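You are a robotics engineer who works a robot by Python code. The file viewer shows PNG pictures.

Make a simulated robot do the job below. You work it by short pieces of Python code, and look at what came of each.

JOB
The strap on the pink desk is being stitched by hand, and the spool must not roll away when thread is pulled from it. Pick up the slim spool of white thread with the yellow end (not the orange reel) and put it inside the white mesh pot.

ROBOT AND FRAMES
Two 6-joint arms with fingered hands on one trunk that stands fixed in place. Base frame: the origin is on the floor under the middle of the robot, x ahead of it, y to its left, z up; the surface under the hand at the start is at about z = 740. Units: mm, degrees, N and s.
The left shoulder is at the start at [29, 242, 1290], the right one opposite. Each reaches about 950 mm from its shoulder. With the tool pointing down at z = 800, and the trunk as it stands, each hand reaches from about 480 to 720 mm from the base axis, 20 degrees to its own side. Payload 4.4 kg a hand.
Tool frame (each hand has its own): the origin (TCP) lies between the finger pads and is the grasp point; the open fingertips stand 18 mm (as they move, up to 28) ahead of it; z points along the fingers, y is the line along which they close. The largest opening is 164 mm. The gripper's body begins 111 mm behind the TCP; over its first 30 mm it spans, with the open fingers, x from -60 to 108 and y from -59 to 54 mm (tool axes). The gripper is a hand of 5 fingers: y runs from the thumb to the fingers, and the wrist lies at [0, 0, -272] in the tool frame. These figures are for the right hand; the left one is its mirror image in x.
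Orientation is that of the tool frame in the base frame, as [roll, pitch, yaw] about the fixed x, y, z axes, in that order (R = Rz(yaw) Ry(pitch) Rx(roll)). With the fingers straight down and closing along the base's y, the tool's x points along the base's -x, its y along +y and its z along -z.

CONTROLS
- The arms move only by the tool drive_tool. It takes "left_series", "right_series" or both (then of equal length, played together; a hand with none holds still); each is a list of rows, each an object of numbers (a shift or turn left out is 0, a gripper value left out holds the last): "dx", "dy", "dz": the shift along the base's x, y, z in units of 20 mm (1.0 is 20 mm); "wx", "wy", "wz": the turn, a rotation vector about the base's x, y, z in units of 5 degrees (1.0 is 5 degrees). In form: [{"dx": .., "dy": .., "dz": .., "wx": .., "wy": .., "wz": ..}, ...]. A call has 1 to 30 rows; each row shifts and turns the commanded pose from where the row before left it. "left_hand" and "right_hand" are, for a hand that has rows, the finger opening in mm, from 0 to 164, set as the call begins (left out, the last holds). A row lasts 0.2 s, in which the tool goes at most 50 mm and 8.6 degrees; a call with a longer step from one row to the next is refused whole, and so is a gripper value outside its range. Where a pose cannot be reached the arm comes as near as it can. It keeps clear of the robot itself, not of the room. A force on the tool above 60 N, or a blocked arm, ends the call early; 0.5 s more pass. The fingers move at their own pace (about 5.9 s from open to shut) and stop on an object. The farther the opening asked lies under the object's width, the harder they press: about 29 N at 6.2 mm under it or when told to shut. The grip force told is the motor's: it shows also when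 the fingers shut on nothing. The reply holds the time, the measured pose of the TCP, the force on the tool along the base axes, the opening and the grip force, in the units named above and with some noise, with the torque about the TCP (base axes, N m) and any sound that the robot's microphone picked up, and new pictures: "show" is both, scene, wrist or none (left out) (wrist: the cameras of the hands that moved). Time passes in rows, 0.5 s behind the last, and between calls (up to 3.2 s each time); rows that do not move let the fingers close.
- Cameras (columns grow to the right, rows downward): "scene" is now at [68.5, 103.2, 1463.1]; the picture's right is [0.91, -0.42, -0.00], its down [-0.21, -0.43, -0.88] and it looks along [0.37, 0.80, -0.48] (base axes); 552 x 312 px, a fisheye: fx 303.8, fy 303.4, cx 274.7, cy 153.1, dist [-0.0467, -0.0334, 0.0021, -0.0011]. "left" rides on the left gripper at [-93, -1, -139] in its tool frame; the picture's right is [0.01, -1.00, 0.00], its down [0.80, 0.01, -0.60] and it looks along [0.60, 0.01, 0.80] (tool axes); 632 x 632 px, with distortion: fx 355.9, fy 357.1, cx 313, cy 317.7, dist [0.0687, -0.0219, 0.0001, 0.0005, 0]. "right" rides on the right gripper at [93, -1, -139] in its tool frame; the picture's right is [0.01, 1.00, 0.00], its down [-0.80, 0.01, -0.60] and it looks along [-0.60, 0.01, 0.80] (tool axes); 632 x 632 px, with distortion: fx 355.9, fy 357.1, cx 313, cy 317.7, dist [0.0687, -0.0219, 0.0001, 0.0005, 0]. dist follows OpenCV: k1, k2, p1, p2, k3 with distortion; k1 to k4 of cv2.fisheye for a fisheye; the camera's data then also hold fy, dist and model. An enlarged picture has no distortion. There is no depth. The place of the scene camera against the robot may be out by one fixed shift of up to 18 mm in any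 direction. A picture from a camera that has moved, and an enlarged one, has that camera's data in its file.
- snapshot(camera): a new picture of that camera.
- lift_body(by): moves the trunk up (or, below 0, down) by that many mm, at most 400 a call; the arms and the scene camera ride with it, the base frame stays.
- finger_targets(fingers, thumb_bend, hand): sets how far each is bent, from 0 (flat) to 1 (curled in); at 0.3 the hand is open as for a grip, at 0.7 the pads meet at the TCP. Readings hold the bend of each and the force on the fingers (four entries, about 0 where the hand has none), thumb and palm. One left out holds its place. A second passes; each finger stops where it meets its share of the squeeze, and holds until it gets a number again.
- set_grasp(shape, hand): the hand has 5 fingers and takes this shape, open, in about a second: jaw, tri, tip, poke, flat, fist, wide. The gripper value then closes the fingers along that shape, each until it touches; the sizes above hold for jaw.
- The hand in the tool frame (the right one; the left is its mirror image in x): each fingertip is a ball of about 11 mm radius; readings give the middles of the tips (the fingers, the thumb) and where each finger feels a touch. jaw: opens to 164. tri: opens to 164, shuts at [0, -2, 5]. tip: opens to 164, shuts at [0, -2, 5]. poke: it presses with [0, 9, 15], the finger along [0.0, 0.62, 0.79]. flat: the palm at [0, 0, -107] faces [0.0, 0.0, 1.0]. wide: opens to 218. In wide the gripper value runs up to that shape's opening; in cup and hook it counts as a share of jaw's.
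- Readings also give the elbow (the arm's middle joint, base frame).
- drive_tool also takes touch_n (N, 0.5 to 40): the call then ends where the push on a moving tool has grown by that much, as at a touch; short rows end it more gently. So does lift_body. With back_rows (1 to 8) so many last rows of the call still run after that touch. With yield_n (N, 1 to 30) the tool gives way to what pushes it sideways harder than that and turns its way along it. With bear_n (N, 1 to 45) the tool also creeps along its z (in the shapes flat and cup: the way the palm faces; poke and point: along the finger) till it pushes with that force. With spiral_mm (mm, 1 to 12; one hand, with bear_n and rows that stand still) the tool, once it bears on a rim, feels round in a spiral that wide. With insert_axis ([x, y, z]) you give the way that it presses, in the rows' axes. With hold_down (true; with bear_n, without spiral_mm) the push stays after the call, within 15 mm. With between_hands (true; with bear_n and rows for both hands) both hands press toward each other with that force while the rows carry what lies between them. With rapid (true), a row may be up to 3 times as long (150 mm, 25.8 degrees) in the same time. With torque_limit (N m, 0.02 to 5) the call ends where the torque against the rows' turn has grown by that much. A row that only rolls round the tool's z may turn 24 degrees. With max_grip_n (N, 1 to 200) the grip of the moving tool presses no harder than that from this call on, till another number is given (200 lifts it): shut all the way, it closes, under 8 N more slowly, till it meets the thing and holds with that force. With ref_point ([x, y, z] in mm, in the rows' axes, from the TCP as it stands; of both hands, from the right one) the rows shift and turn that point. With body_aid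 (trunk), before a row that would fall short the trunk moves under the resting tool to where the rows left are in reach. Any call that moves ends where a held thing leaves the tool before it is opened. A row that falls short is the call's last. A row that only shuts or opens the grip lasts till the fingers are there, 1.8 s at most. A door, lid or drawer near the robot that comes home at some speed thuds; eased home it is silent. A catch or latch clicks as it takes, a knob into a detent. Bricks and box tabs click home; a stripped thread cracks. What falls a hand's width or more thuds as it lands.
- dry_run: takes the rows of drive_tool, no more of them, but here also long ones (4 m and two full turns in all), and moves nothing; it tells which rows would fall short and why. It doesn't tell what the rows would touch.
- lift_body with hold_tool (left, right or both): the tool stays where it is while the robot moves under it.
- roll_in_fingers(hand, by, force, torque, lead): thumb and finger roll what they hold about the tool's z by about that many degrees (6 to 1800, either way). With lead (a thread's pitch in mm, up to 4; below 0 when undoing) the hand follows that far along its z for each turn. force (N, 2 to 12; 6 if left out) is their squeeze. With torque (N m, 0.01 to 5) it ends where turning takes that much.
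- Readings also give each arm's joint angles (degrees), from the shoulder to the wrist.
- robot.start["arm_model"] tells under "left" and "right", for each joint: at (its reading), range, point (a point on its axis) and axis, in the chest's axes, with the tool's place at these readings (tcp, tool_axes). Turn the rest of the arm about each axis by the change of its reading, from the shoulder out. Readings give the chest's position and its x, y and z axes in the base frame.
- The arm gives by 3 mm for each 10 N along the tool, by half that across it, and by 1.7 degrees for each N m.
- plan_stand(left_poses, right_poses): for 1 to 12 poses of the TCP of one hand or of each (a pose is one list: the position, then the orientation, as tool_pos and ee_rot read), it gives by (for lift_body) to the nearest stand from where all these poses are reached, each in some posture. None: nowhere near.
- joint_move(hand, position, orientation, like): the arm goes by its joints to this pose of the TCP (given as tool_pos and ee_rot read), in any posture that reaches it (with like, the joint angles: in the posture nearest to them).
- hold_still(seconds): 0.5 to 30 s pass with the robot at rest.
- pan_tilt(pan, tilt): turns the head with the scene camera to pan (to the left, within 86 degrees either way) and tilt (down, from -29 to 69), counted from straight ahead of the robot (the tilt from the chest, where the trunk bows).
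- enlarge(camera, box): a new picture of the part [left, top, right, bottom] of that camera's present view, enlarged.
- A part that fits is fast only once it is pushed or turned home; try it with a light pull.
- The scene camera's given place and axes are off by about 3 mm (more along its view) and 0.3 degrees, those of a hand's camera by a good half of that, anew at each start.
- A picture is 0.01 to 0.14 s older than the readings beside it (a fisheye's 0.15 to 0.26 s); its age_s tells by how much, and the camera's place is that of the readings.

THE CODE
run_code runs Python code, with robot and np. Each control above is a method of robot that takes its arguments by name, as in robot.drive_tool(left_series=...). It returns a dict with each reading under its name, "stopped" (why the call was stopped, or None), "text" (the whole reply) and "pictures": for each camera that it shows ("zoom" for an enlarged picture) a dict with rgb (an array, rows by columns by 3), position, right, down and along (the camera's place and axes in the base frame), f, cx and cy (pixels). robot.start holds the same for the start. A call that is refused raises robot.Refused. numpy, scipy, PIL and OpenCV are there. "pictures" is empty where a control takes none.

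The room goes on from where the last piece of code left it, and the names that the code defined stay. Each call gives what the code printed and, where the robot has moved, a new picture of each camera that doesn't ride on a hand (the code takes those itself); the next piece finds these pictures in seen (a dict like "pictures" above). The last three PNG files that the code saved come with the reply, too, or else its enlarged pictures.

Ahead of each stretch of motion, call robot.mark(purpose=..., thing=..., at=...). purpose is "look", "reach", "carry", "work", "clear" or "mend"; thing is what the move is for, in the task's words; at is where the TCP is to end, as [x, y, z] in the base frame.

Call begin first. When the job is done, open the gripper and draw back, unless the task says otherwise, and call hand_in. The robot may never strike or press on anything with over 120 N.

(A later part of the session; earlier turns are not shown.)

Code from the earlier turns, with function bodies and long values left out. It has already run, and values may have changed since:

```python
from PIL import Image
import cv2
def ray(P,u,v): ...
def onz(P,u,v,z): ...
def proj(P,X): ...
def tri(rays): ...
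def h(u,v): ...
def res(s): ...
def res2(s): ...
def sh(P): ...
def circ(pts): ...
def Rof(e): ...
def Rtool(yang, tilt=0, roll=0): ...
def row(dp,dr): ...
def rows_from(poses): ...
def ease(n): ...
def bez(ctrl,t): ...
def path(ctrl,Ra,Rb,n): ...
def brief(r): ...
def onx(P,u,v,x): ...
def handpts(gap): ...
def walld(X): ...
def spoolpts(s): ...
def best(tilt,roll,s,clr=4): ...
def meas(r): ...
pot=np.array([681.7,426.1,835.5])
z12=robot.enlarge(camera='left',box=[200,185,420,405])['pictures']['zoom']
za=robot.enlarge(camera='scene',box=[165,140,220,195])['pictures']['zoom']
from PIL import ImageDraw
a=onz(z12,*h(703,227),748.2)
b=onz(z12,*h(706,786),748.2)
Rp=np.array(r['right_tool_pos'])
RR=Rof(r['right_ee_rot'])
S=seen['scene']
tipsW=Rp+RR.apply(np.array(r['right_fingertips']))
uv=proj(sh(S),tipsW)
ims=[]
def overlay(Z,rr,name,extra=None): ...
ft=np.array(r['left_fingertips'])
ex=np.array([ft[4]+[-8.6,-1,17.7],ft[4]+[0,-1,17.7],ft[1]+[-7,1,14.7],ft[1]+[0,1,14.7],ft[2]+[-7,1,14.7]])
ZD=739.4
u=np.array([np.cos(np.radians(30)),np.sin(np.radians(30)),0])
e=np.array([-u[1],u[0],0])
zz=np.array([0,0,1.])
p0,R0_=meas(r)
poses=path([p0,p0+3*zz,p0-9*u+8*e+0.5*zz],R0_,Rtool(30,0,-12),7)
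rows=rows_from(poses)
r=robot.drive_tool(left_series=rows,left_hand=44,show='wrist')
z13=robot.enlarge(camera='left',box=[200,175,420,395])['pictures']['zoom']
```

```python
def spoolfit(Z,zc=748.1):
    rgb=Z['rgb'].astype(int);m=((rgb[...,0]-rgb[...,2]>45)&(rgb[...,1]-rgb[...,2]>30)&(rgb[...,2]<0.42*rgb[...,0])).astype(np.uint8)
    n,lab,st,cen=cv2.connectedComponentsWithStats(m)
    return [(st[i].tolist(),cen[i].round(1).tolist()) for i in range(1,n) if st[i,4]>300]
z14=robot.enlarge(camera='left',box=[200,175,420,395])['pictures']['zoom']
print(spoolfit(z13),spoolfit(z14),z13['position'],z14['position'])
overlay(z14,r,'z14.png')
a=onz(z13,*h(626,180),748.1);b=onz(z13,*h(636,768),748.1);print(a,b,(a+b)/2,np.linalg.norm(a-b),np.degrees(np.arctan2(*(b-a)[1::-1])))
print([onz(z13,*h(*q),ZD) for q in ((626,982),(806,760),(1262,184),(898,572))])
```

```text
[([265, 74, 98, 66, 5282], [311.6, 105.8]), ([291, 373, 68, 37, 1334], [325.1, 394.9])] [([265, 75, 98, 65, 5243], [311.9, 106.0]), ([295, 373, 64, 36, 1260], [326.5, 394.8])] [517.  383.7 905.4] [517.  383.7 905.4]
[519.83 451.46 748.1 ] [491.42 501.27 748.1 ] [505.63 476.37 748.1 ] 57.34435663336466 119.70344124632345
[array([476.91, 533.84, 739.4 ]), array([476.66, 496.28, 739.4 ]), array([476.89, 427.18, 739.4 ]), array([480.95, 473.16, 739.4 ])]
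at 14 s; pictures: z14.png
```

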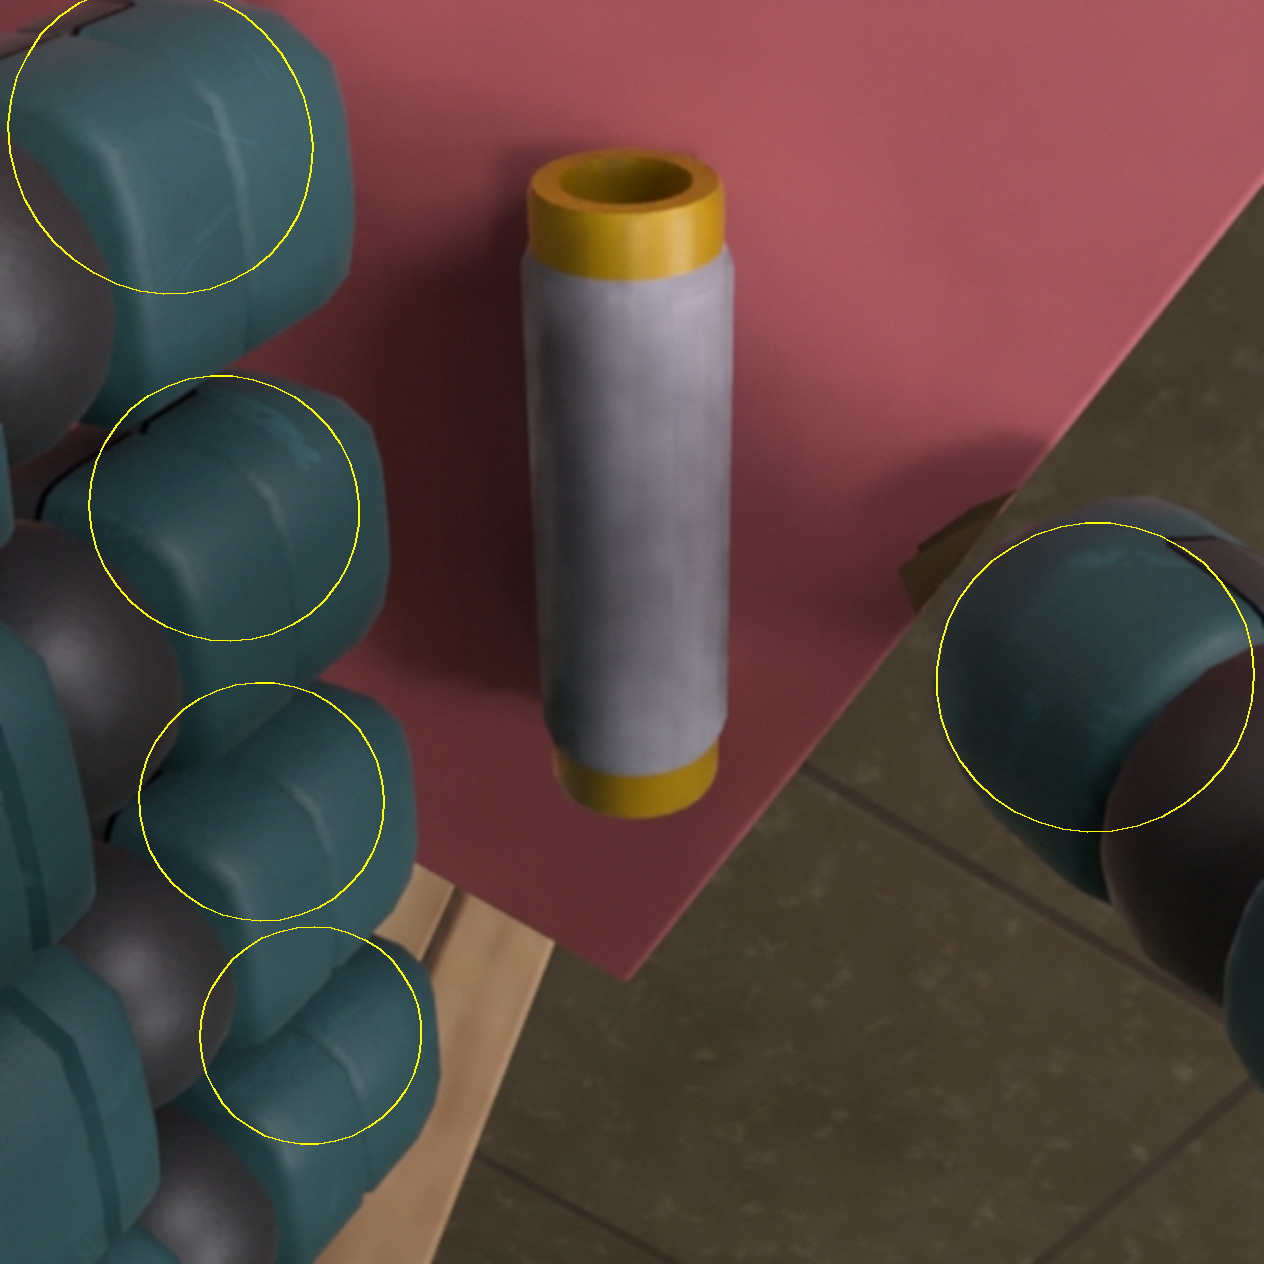

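```python
C=(a+b)/2;G0=C+11*e
p0,R0_=meas(r)
T1=G0-10.7*u;T1[2]=749.6
R20=Rtool(30,0,-20)
poses=path([p0,np.array([T1[0]-.5,T1[1],764.]),T1],R0_,R20,7)
for pp,RR_ in poses:
    f=pp+RR_.apply([0,31,6.7]);t=pp+RR_.apply([0,-36.9,3.3])
    print('finger-spool',round(np.hypot((f-G0)@u,f[2]-748.1)-19.2,1),'thumb-edge',round(np.hypot(477.3-t[0],max(0,t[2]-ZD))-13.3,1),'hF',round(f[2]-ZD,1))
rows=rows_from(poses)
d=robot.dry_run(left_series=rows)['text'];assert 'every row is in reach' in d
r=robot.drive_tool(left_series=rows,touch_n=2.5);brief(r)
z15=robot.enlarge(camera='left',box=[210,175,430,395])['pictures']['zoom']
overlay(z15,r,'z15.png')
za=robot.enlarge(camera='scene',box=[165,145,220,200])['pictures']['zoom']
Image.fromarray(za['rgb']).resize((1104,1104),Image.LANCZOS).save('za.png')
```

```text
finger-spool 14.8 thumb-edge 8.9 hF 30.6
finger-spool 14.1 thumb-edge 8.4 hF 30.2
finger-spool 12.1 thumb-edge 7.1 hF 28.7
finger-spool 9.4 thumb-edge 5.2 hF 26.3
finger-spool 6.5 thumb-edge 3.4 hF 22.9
finger-spool 4.1 thumb-edge 2.5 hF 19.0
finger-spool 2.7 thumb-edge 2.3 hF 15.8
finger-spool 2.3 thumb-edge 2.2 hF 14.5
stopped None
time_s 15.7
left_tool_pos [490.6, 479.1, 750.9]
left_ee_rot [160.1, -0.1, 120.2]
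left_ft_force [-1.2, -0.2, -0.5]
left_wrist_torque [0.01, -0.04, 0.01]
left_finger_gap 44.4
left_gripper_force 0.0
left_bend [0.59, 0.59]
left_finger forces [0.0, 0.1, 0.0, 0.0, 0.1, 0.0]
left_fingertips [[-43.6, 33.6, 7.4], [-14.4, 33.0, 7.1], [14.0, 33.5, 6.5], [43.0, 32.6, 7.9], [0.0, -36.9, 3.3]]
left_joint angles [4.2, 33.1, 0.0, 94.6, -158.1, 80.5, -145.8]
chest position [11.2, 4.7, 1287.7]
at 16 s; pictures: scene, z15.png, za.png
```

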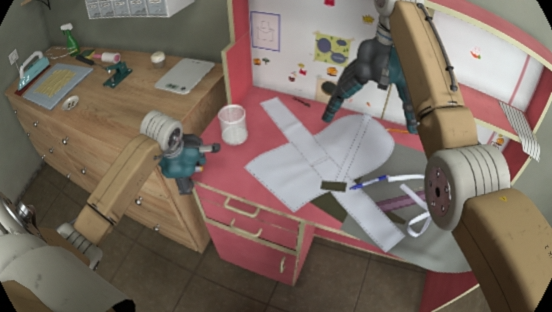

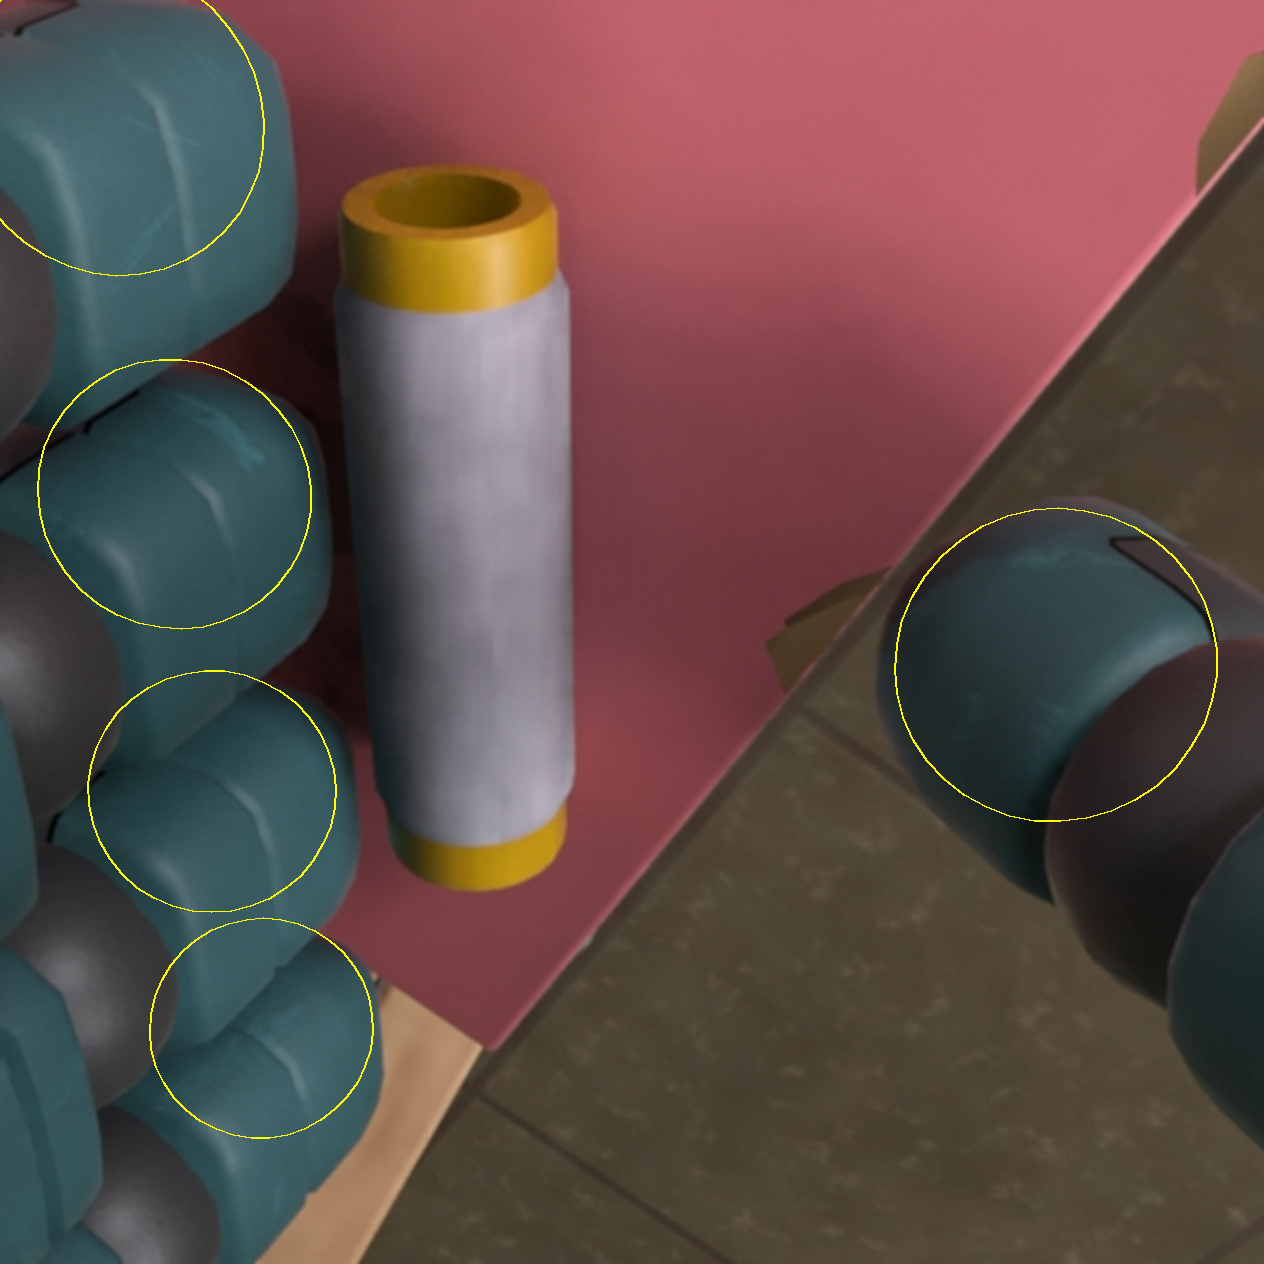

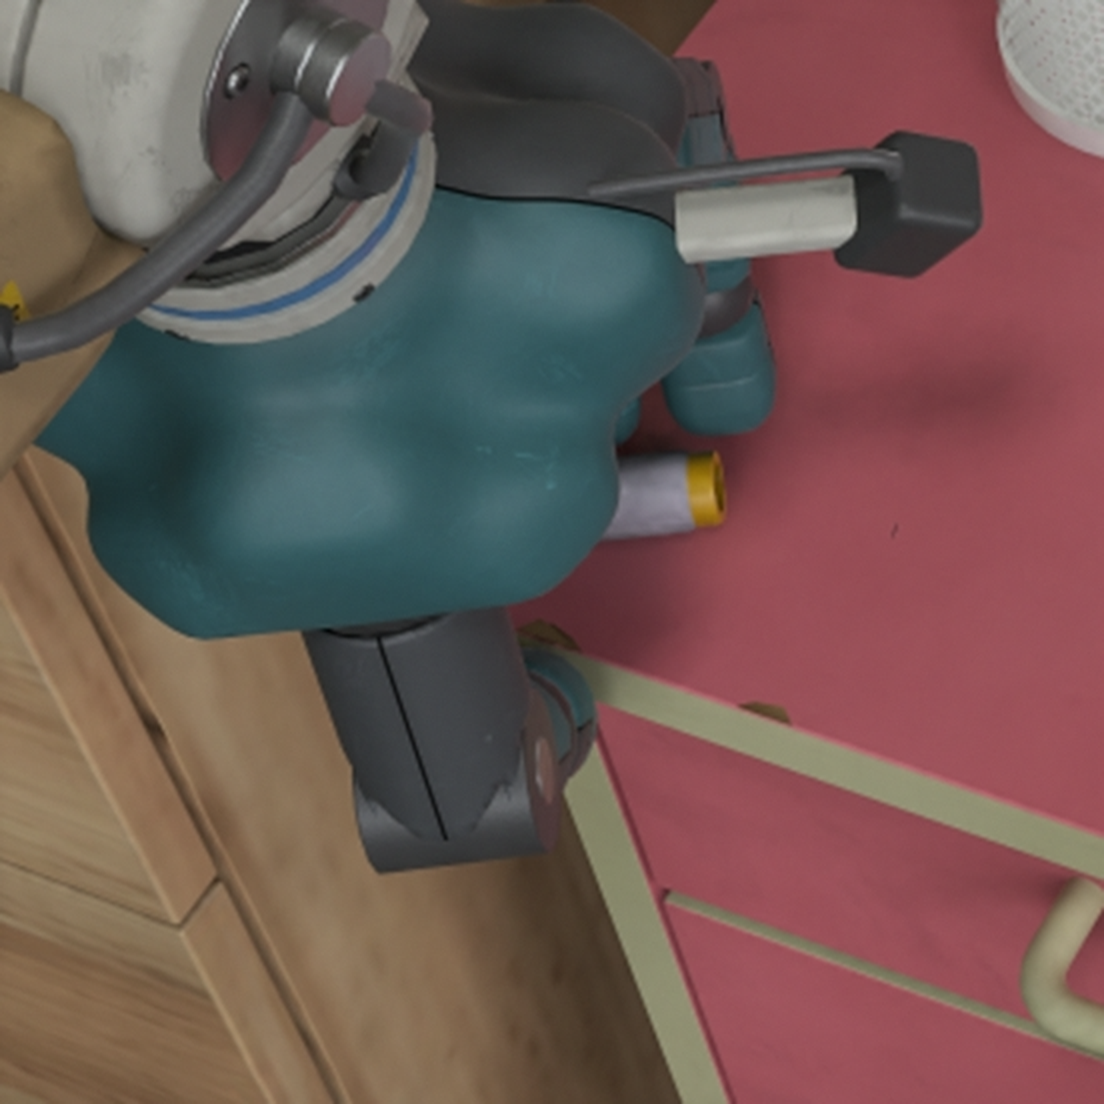

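```python
rows=[row(-3.4*u+0.8*zz,[0,0,0]),row(-3.2*u+0.7*zz,[0,0,0]),{'dx':0}]
d=robot.dry_run(left_series=rows+rows+[row([10,0,60],[0,0,0])])['text'];print(d);assert 'every row is in reach' in d
r=robot.drive_tool(left_series=rows,left_hand=30);brief(r)
z16=robot.enlarge(camera='left',box=[210,175,430,395])['pictures']['zoom']
overlay(z16,r,'z16.png')
```

```text
every row is in reach
left fingertips at the last pose, as now bent (base frame): [[540.0, 453.0, 817.0], [525.0, 478.0, 817.0], [511.0, 503.0, 817.0], [497.0, 528.0, 817.0], [460.0, 457.0, 797.0]]
stopped None
time_s 16.7
left_tool_pos [484.3, 478.7, 750.4]
left_ee_rot [160.1, -0.1, 120.2]
left_ft_force [0.4, 0.4, -0.1]
left_wrist_torque [-0.01, 0.0, 0.0]
left_finger_gap 32.2
left_gripper_force 3.2
left_bend [0.62, 0.62]
left_finger forces [0.0, 0.0, 0.0, 0.1, 0.0, 0.0]
left_fingertips [[-43.1, 26.7, 6.6], [-14.8, 27.0, 5.7], [14.3, 27.3, 5.4], [43.2, 27.1, 5.3], [0.2, -29.6, 2.7]]
left_joint angles [3.3, 33.0, 0.0, 96.1, -158.3, 81.0, -145.3]
chest position [11.1, 4.9, 1287.7]
at 17 s; pictures: scene, z16.png
```

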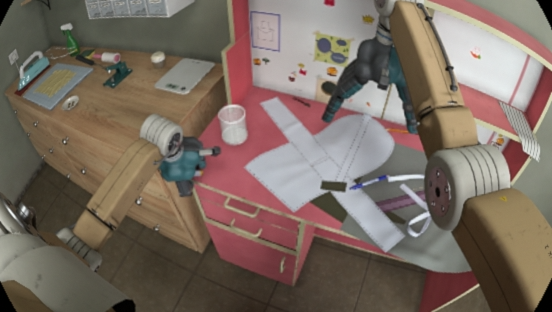

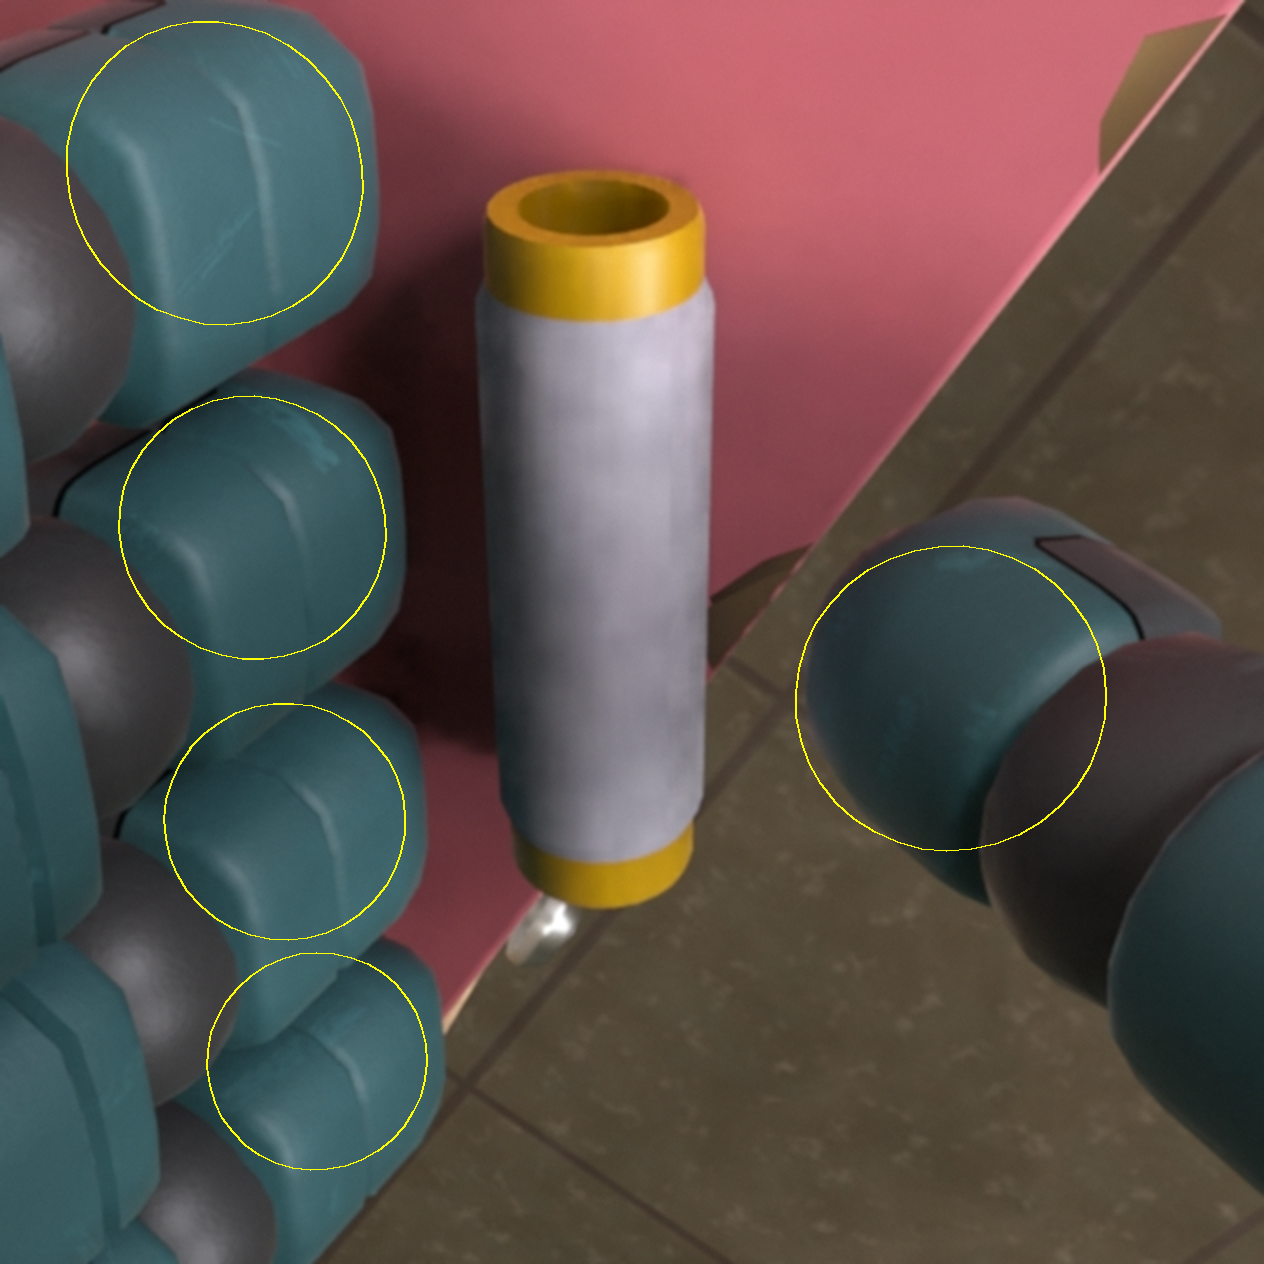

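```python
q=robot.enlarge(camera='left',box=[210,175,430,395]);print(q['text']);z17=q['pictures']['zoom']
print(spoolfit(z16),spoolfit(z17),z16['position'],z17['position'])
overlay(z17,r,'z17.png')
a=onz(z16,*h(594,208),748.1);b=onz(z16,*h(603,850),748.1);print(a,b,(a+b)/2,np.linalg.norm(a-b),np.degrees(np.arctan2(*(b-a)[1::-1])))
print([onz(z16,*h(*q),ZD) for q in ((812,548),(1102,178),(545,895))])
```

```text
2.89 times; it has an f, cx and cy of its own
[([243, 85, 110, 75, 6573], [296.7, 120.5]), ([271, 414, 76, 41, 1615], [308.8, 438.4])] [([243, 85, 110, 75, 6542], [297.0, 120.4]), ([271, 414, 76, 41, 1611], [309.0, 438.4])] [490.1 372.1 881.8] [490.1 372.1 881.8]
[505.66 442.44 748.1 ] [476.65 491.99 748.1 ] [491.15 467.22 748.1 ] 57.41558618163895 120.35006951622604
[array([477.84, 460.15, 739.4 ]), array([477.87, 422.88, 739.4 ]), array([477.43, 508.82, 739.4 ])]
at 17 s; pictures: z17.png
```

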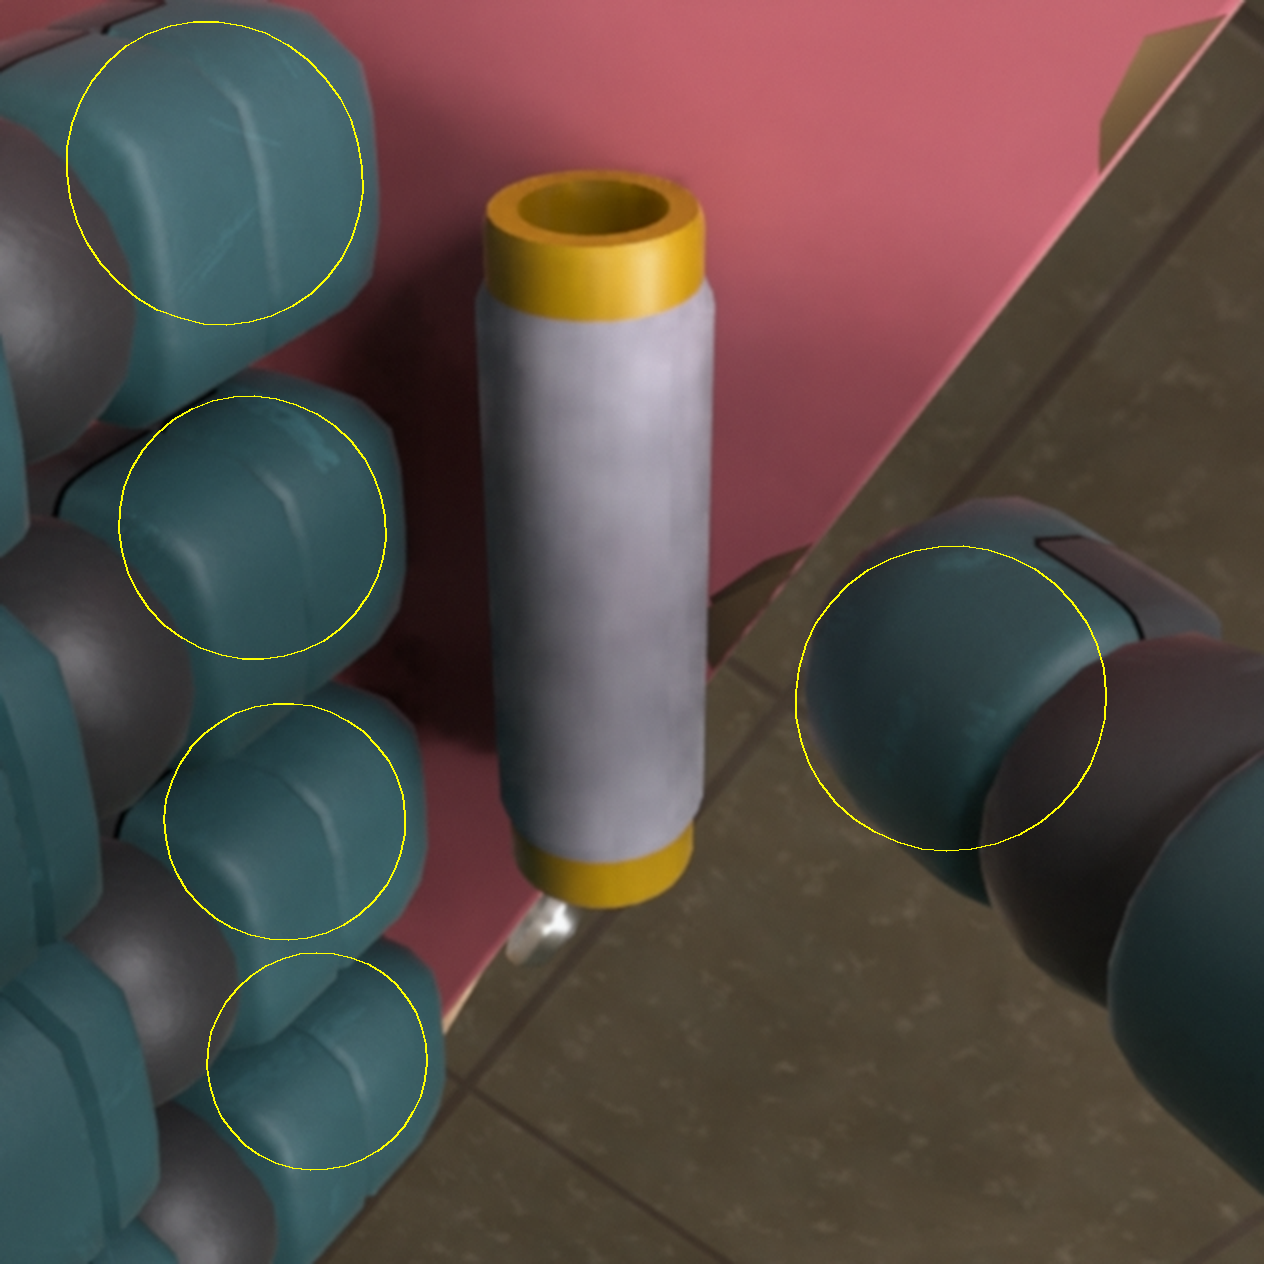

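```python
rows=[row(-1.7*u+0.9*zz-0.5*e,[0,0,0]),row(-1.6*u+0.8*zz-0.5*e,[0,0,0]),{'dx':0},{'dx':0},{'dx':0}]
r=robot.drive_tool(left_series=rows,left_hand=0,max_grip_n=8);brief(r)
z18=robot.enlarge(camera='left',box=[210,175,430,395])['pictures']['zoom']
overlay(z18,r,'z18.png');print(spoolfit(z18))
```

```text
stopped None
time_s 17.9
left_tool_pos [483.1, 473.2, 752.7]
left_ee_rot [160.1, 0.0, 120.2]
left_ft_force [1.6, 1.2, 1.6]
left_wrist_torque [0.0, 0.0, 0.01]
left_finger_gap 14.5
left_gripper_force 0.1
left_bend [0.68, 0.65]
left_finger forces [0.1, 0.7, 1.1, 0.0, 0.8, 0.0]
left_fingertips [[-43.2, 15.8, 6.9], [-14.1, 15.6, 6.7], [13.7, 16.2, 6.4], [43.1, 15.3, 6.8], [-0.1, -25.3, 3.1]]
left_joint angles [3.0, 32.9, 0.0, 97.0, -158.4, 81.4, -145.0]
chest position [10.9, 4.8, 1287.7]
left_touch: [-, [-13.8, 5.0, 5.0], [14.1, 6.6, 5.9], -, [-0.7, -11.5, 2.9]]
[([269, 90, 107, 74, 6090], [322.1, 124.3]), ([291, 415, 72, 40, 1511], [325.7, 438.9])]
at 18 s; pictures: scene, z18.png
```

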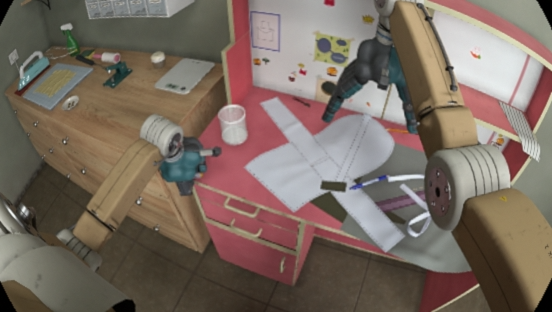

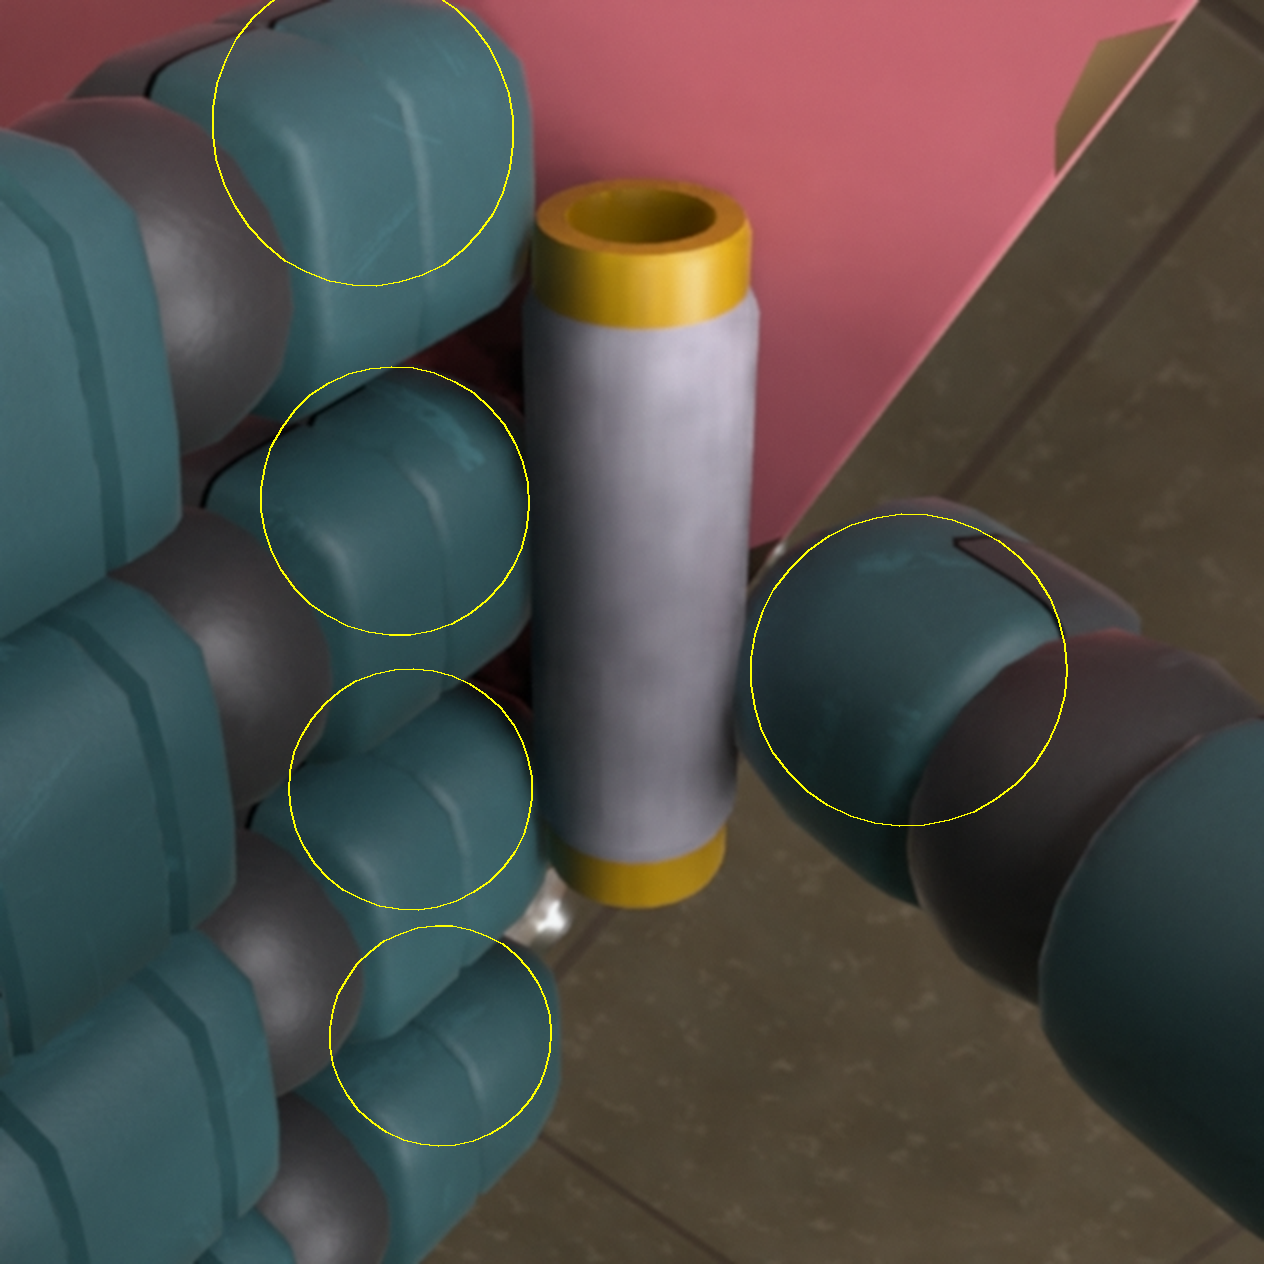

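```python
robot.mark(purpose="carry", thing="the slim spool of white thread with the yellow end", at=[678,436,858])
rows=[row([0,0,d_],[0,0,0]) for d_ in (0.5,1.5,2.5,3.5)]
r=robot.drive_tool(left_series=rows);brief(r)
z19=robot.enlarge(camera='left',box=[210,175,430,395])['pictures']['zoom']
overlay(z19,r,'z19.png');print(spoolfit(z19))
```

```text
stopped None
time_s 19.2
left_tool_pos [482.4, 475.6, 760.7]
left_ee_rot [160.1, 0.0, 120.2]
left_ft_force [0.2, 0.5, 1.1]
left_wrist_torque [0.05, 0.01, -0.03]
left_finger_gap 14.1
left_gripper_force 7.9
left_bend [0.68, 0.65]
left_finger forces [0.7, 2.1, 3.3, 0.0, 6.1, 0.1]
left_fingertips [[-42.7, 15.5, 6.0], [-14.1, 14.7, 6.1], [14.0, 15.1, 5.8], [43.6, 15.0, 5.9], [-0.2, -24.3, 3.2]]
left_joint angles [3.1, 33.6, 0.0, 97.9, -157.8, 82.4, -144.6]
chest position [11.0, 4.9, 1287.7]
left_touch: [[-39.4, 5.4, 5.7], [-14.3, 5.5, 6.7], [14.1, 4.8, 5.7], -, [-0.3, -12.2, 4.3]]
[([274, 90, 107, 75, 6178], [327.0, 125.1]), ([294, 416, 72, 40, 1489], [328.9, 439.8])]
at 19 s; pictures: scene, z19.png
```

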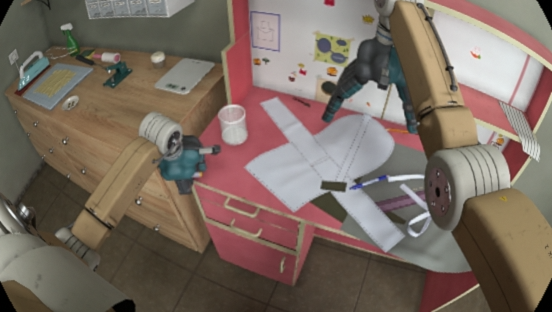

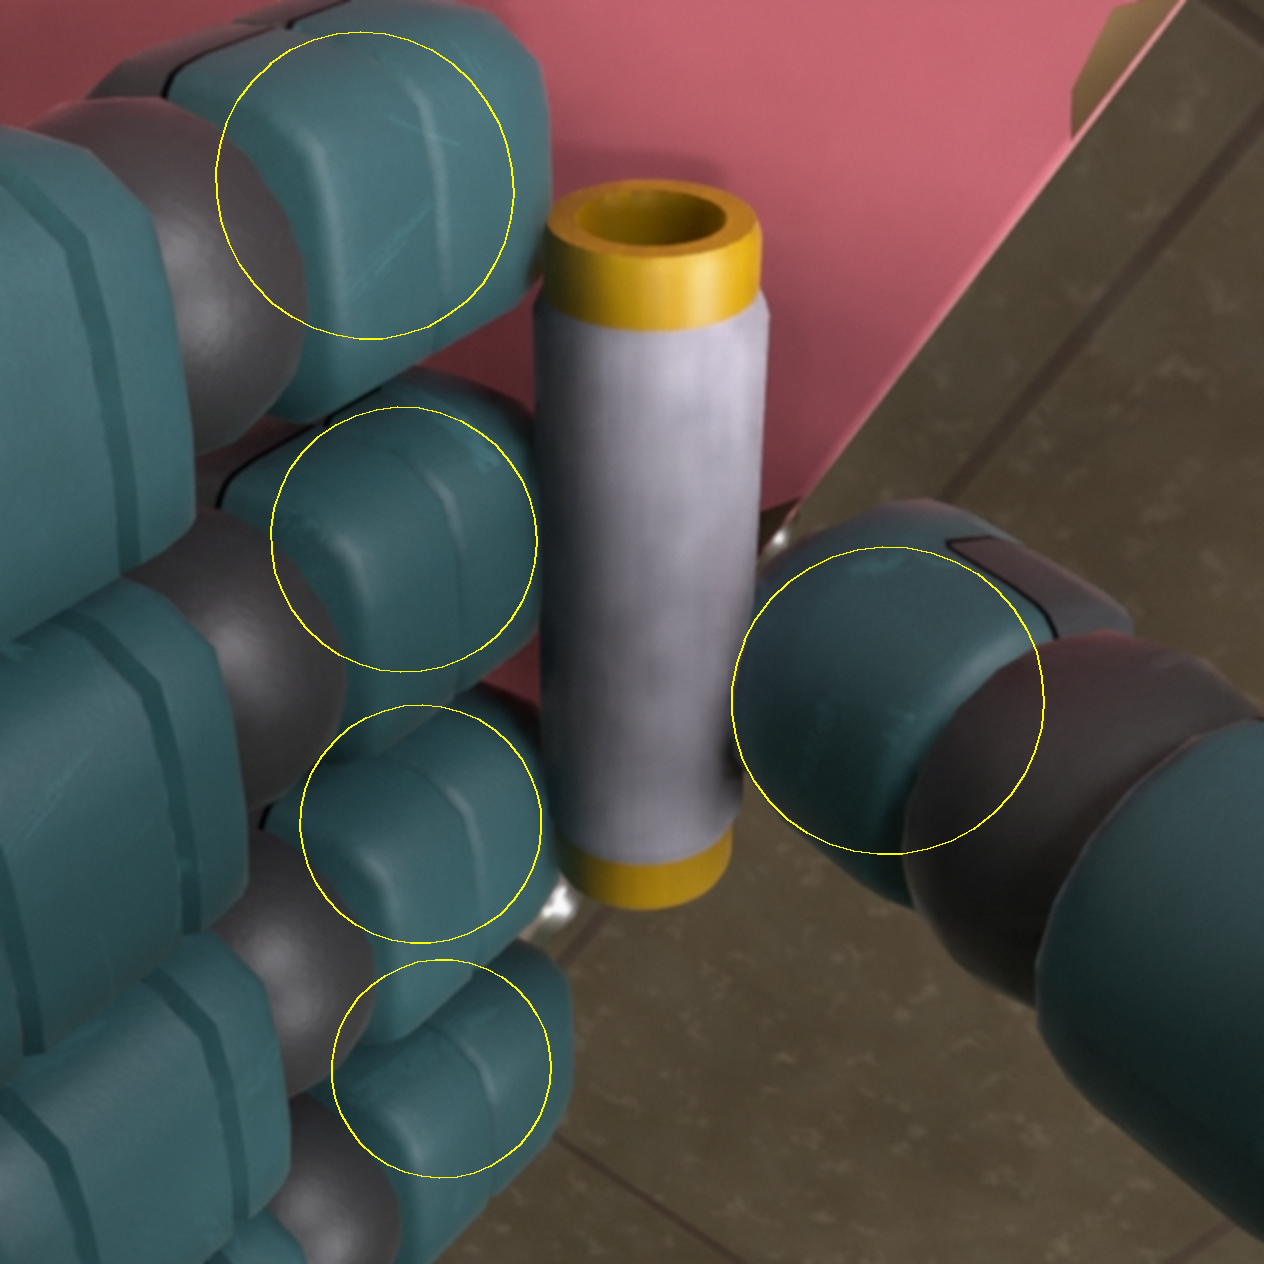

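```python
def handpts2(yf,yt):
    P=[];Rr=[]
    def seg(a,b,ra,rb,n=8):
        for t in np.linspace(0,1,n): P.append(np.array(a)*(1-t)+np.array(b)*t);Rr.append(ra*(1-t)+rb*t)
    k=34-yf
    for x in (-43,-14,14,43):
        bl=(x,45.5-k*.75,-13+k*.12);pj=(x,64.5-k*.35,-54+k*.2)
        seg((x,yf,6.5),bl,11,13);seg(bl,pj,13,15);seg(pj,(x,45,-112),15,15)
        for dx in (-7,0,7): seg((x+dx,yf+3,19.3),(x+dx,bl[1]+8,bl[2]+6),3,3)
    k=37+yt
    bl=(0,-47.6+k*.75,-16.7+k*.12);pj=(0,-68.7+k*.35,-52+k*.2)
    seg((0,yt,3.3),bl,13.5,16);seg(bl,pj,16,20);seg(pj,(0,-45,-112),20,16)
    for dx in (-9,0,9): seg((dx,yt-3,18.2),(dx,bl[1]-10,bl[2]+7),3,3)
    return np.array(P),np.array(Rr)
Hc,Rc=handpts2(15,-24.5);Ho,Ro=handpts2(22.5,-28)
sp_t=np.array([-11.5,-3.3,5.0])
R18=Rtool(30,0,-18)
rel=pot+3*u-R18.apply(sp_t);print(rel)
for z in (852,854,856,858):
    rel[2]=z;print(z,[(walld(rel+R18.apply(H)-pot)-Rr).min().round(1) for H,Rr in ((Hc,Rc),(Ho,Ro))])
p0,R0_=meas(r)
hov=rel.copy();hov[2]=874
poses=path([p0,p0+[0,0,90],[550,462,905],hov+[-15,3,32],hov],R0_,R18,15)
cl=[(walld(pp+RR_.apply(Hc)-pot)-Rc).min() for pp,RR_ in poses];print(np.round(cl,1))
print([np.round(pp).tolist() for pp,_ in poses[:5]])
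assert min(cl)>15
rows=rows_from(poses)
d=robot.dry_run(left_series=rows+[row([0,0,-20],[0,0,0])])['text'];print(d);assert 'every row is in reach' in d
robot.mark(purpose="carry", thing="the slim spool of white thread with the yellow end", at=[float(rel[0]),float(rel[1]),856])
r=robot.drive_tool(left_series=rows,show='wrist');brief(r)
L3=r['pictures']['left']
z20=robot.enlarge(camera='left',box=[170,110,460,400])['pictures']['zoom']
ring=np.array([pot+40.7*np.array([np.cos(t),np.sin(t),0]) for t in np.linspace(0,6.28,48)])
overlay(z20,r,'z20.png',ring)
z21=robot.enlarge(camera='scene',box=[200,85,270,155])['pictures']['zoom']
Image.fromarray(z21['rgb']).resize((1104,1104),Image.LANCZOS).save('z21.png')
```

```text
[679.93 438.36 841.28]
852 [np.float64(-1.7), np.float64(-3.6)]
854 [np.float64(-0.3), np.float64(-2.7)]
856 [np.float64(1.0), np.float64(-1.0)]
858 [np.float64(2.7), np.float64(0.5)]
[92.8 92.7 92.3 92.1 89.3 79.  66.1 48.9 38.3 40.4 34.8 25.4 20.5 16.9
 15.  14.2]
[[482.0, 476.0, 761.0], [482.0, 476.0, 765.0], [483.0, 475.0, 778.0], [487.0, 475.0, 796.0], [494.0, 473.0, 817.0]]
Traceback (most recent call last):
  File "code23", line 26, in <module>
    assert min(cl)>15
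           ^^^^^^^^^^
AssertionError
at 19 s; pictures: none, as the robot has not moved
```

```python
for ro in (-8,-11,-14,-17):
    Rr_=Rtool(30,0,ro);o=[]
    for du in (0,3,6,9):
        q=pot+du*u-Rr_.apply(sp_t);q[2]=875
        while min((walld(q-[0,0,.5]+Rr_.apply(H)-pot)-Rr).min() for H,Rr in ((Hc,Rc),(Ho,Ro)))>2.5: q[2]-=.5
        o.append((du,float(q[2]),round(float((q+Rr_.apply(sp_t))[2]-8.7),1)))
    print(ro,o,robot.dry_run(left_series=rows_from([(p0,R0_),(p0+[0,0,100],R0_),(q+[0,0,20],Rr_),(q,Rr_)]))['text'].split('\n')[0])
```

```text
-8 [(0, 861.0, 846.9), (3, 858.0, 843.9), (6, 858.0, 843.9), (9, 858.0, 843.9)] every row is in reach
-11 [(0, 861.5, 847.3), (3, 859.0, 844.8), (6, 857.0, 842.8), (9, 857.0, 842.8)] every row is in reach
-14 [(0, 862.0, 847.7), (3, 859.5, 845.2), (6, 857.0, 842.7), (9, 856.0, 841.7)] every row is in reach
-17 [(0, 863.0, 848.6), (3, 860.5, 846.1), (6, 858.5, 844.1), (9, 856.0, 841.6)] every row is in reach
at 19 s; pictures: scene
```

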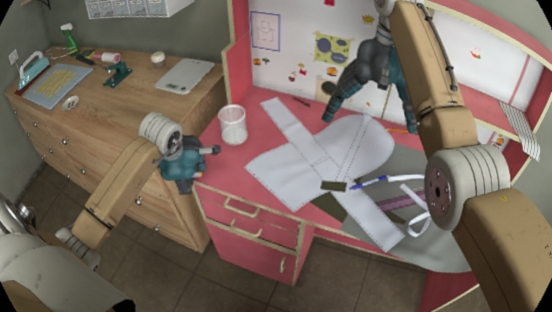

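```python
Rrel=Rtool(30,0,-11)
rel=pot+3.5*u-Rrel.apply(sp_t);rel[2]=859
hov=rel.copy();hov[2]=874
poses=path([p0,p0+[0,0,90],[550,462,905],hov+[-15,3,32],hov],R0_,Rrel,15)
cl=[(walld(pp+RR_.apply(Hc)-pot)-Rc).min() for pp,RR_ in poses];print(np.round(cl,1))
assert min(cl)>12
rows=rows_from(poses)
d=robot.dry_run(left_series=rows+[row([0,0,-20],[0,0,0])])['text'];print(d);assert 'every row is in reach' in d
robot.mark(purpose="carry", thing="the slim spool of white thread with the yellow end", at=[float(v) for v in rel])
r=robot.drive_tool(left_series=rows,show='wrist');brief(r);print('hov',hov)
L3=r['pictures']['left']
z20=robot.enlarge(camera='left',box=[170,110,460,400])['pictures']['zoom']
ring=np.array([pot+40.7*np.array([np.cos(t),np.sin(t),0]) for t in np.linspace(0,6.28,48)])
overlay(z20,r,'z20.png',ring)
z21=robot.enlarge(camera='scene',box=[200,85,270,155])['pictures']['zoom']
Image.fromarray(z21['rgb']).resize((1104,1104),Image.LANCZOS).save('z21.png')
```

```text
[92.8 92.6 92.  91.5 88.5 78.2 65.6 48.5 37.1 38.6 37.1 27.7 22.9 18.9
 16.6 15.7]
every row is in reach
left fingertips at the last pose, as now bent (base frame): [[717.0, 408.0, 851.0], [702.0, 434.0, 851.0], [688.0, 458.0, 851.0], [674.0, 483.0, 851.0], [662.0, 426.0, 846.0]]
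stopped None
time_s 22.4
left_tool_pos [682.8, 439.2, 874.4]
left_ee_rot [168.9, -0.3, 120.0]
left_ft_force [0.0, 1.2, -0.4]
left_wrist_torque [-0.03, -0.02, -0.02]
left_finger_gap 13.1
left_gripper_force 8.1
left_bend [0.69, 0.65]
left_finger forces [0.0, 4.4, 0.7, 0.0, 5.0, 0.0]
left_fingertips [[-43.1, 13.7, 6.5], [-13.6, 13.4, 5.9], [13.5, 13.7, 5.8], [42.7, 14.4, 6.6], [-0.2, -23.5, 2.6]]
left_joint angles [45.7, 29.3, 0.0, 55.5, -159.2, 92.3, -153.8]
chest position [12.9, 4.2, 1288.1]
left_touch: [-, [-14.0, 4.3, 5.7], [14.8, 7.5, 6.5], -, [-0.9, -11.3, 4.6]]
hov [680.96 438.95 874.  ]
at 22 s; pictures: scene, z20.png, z21.png
```

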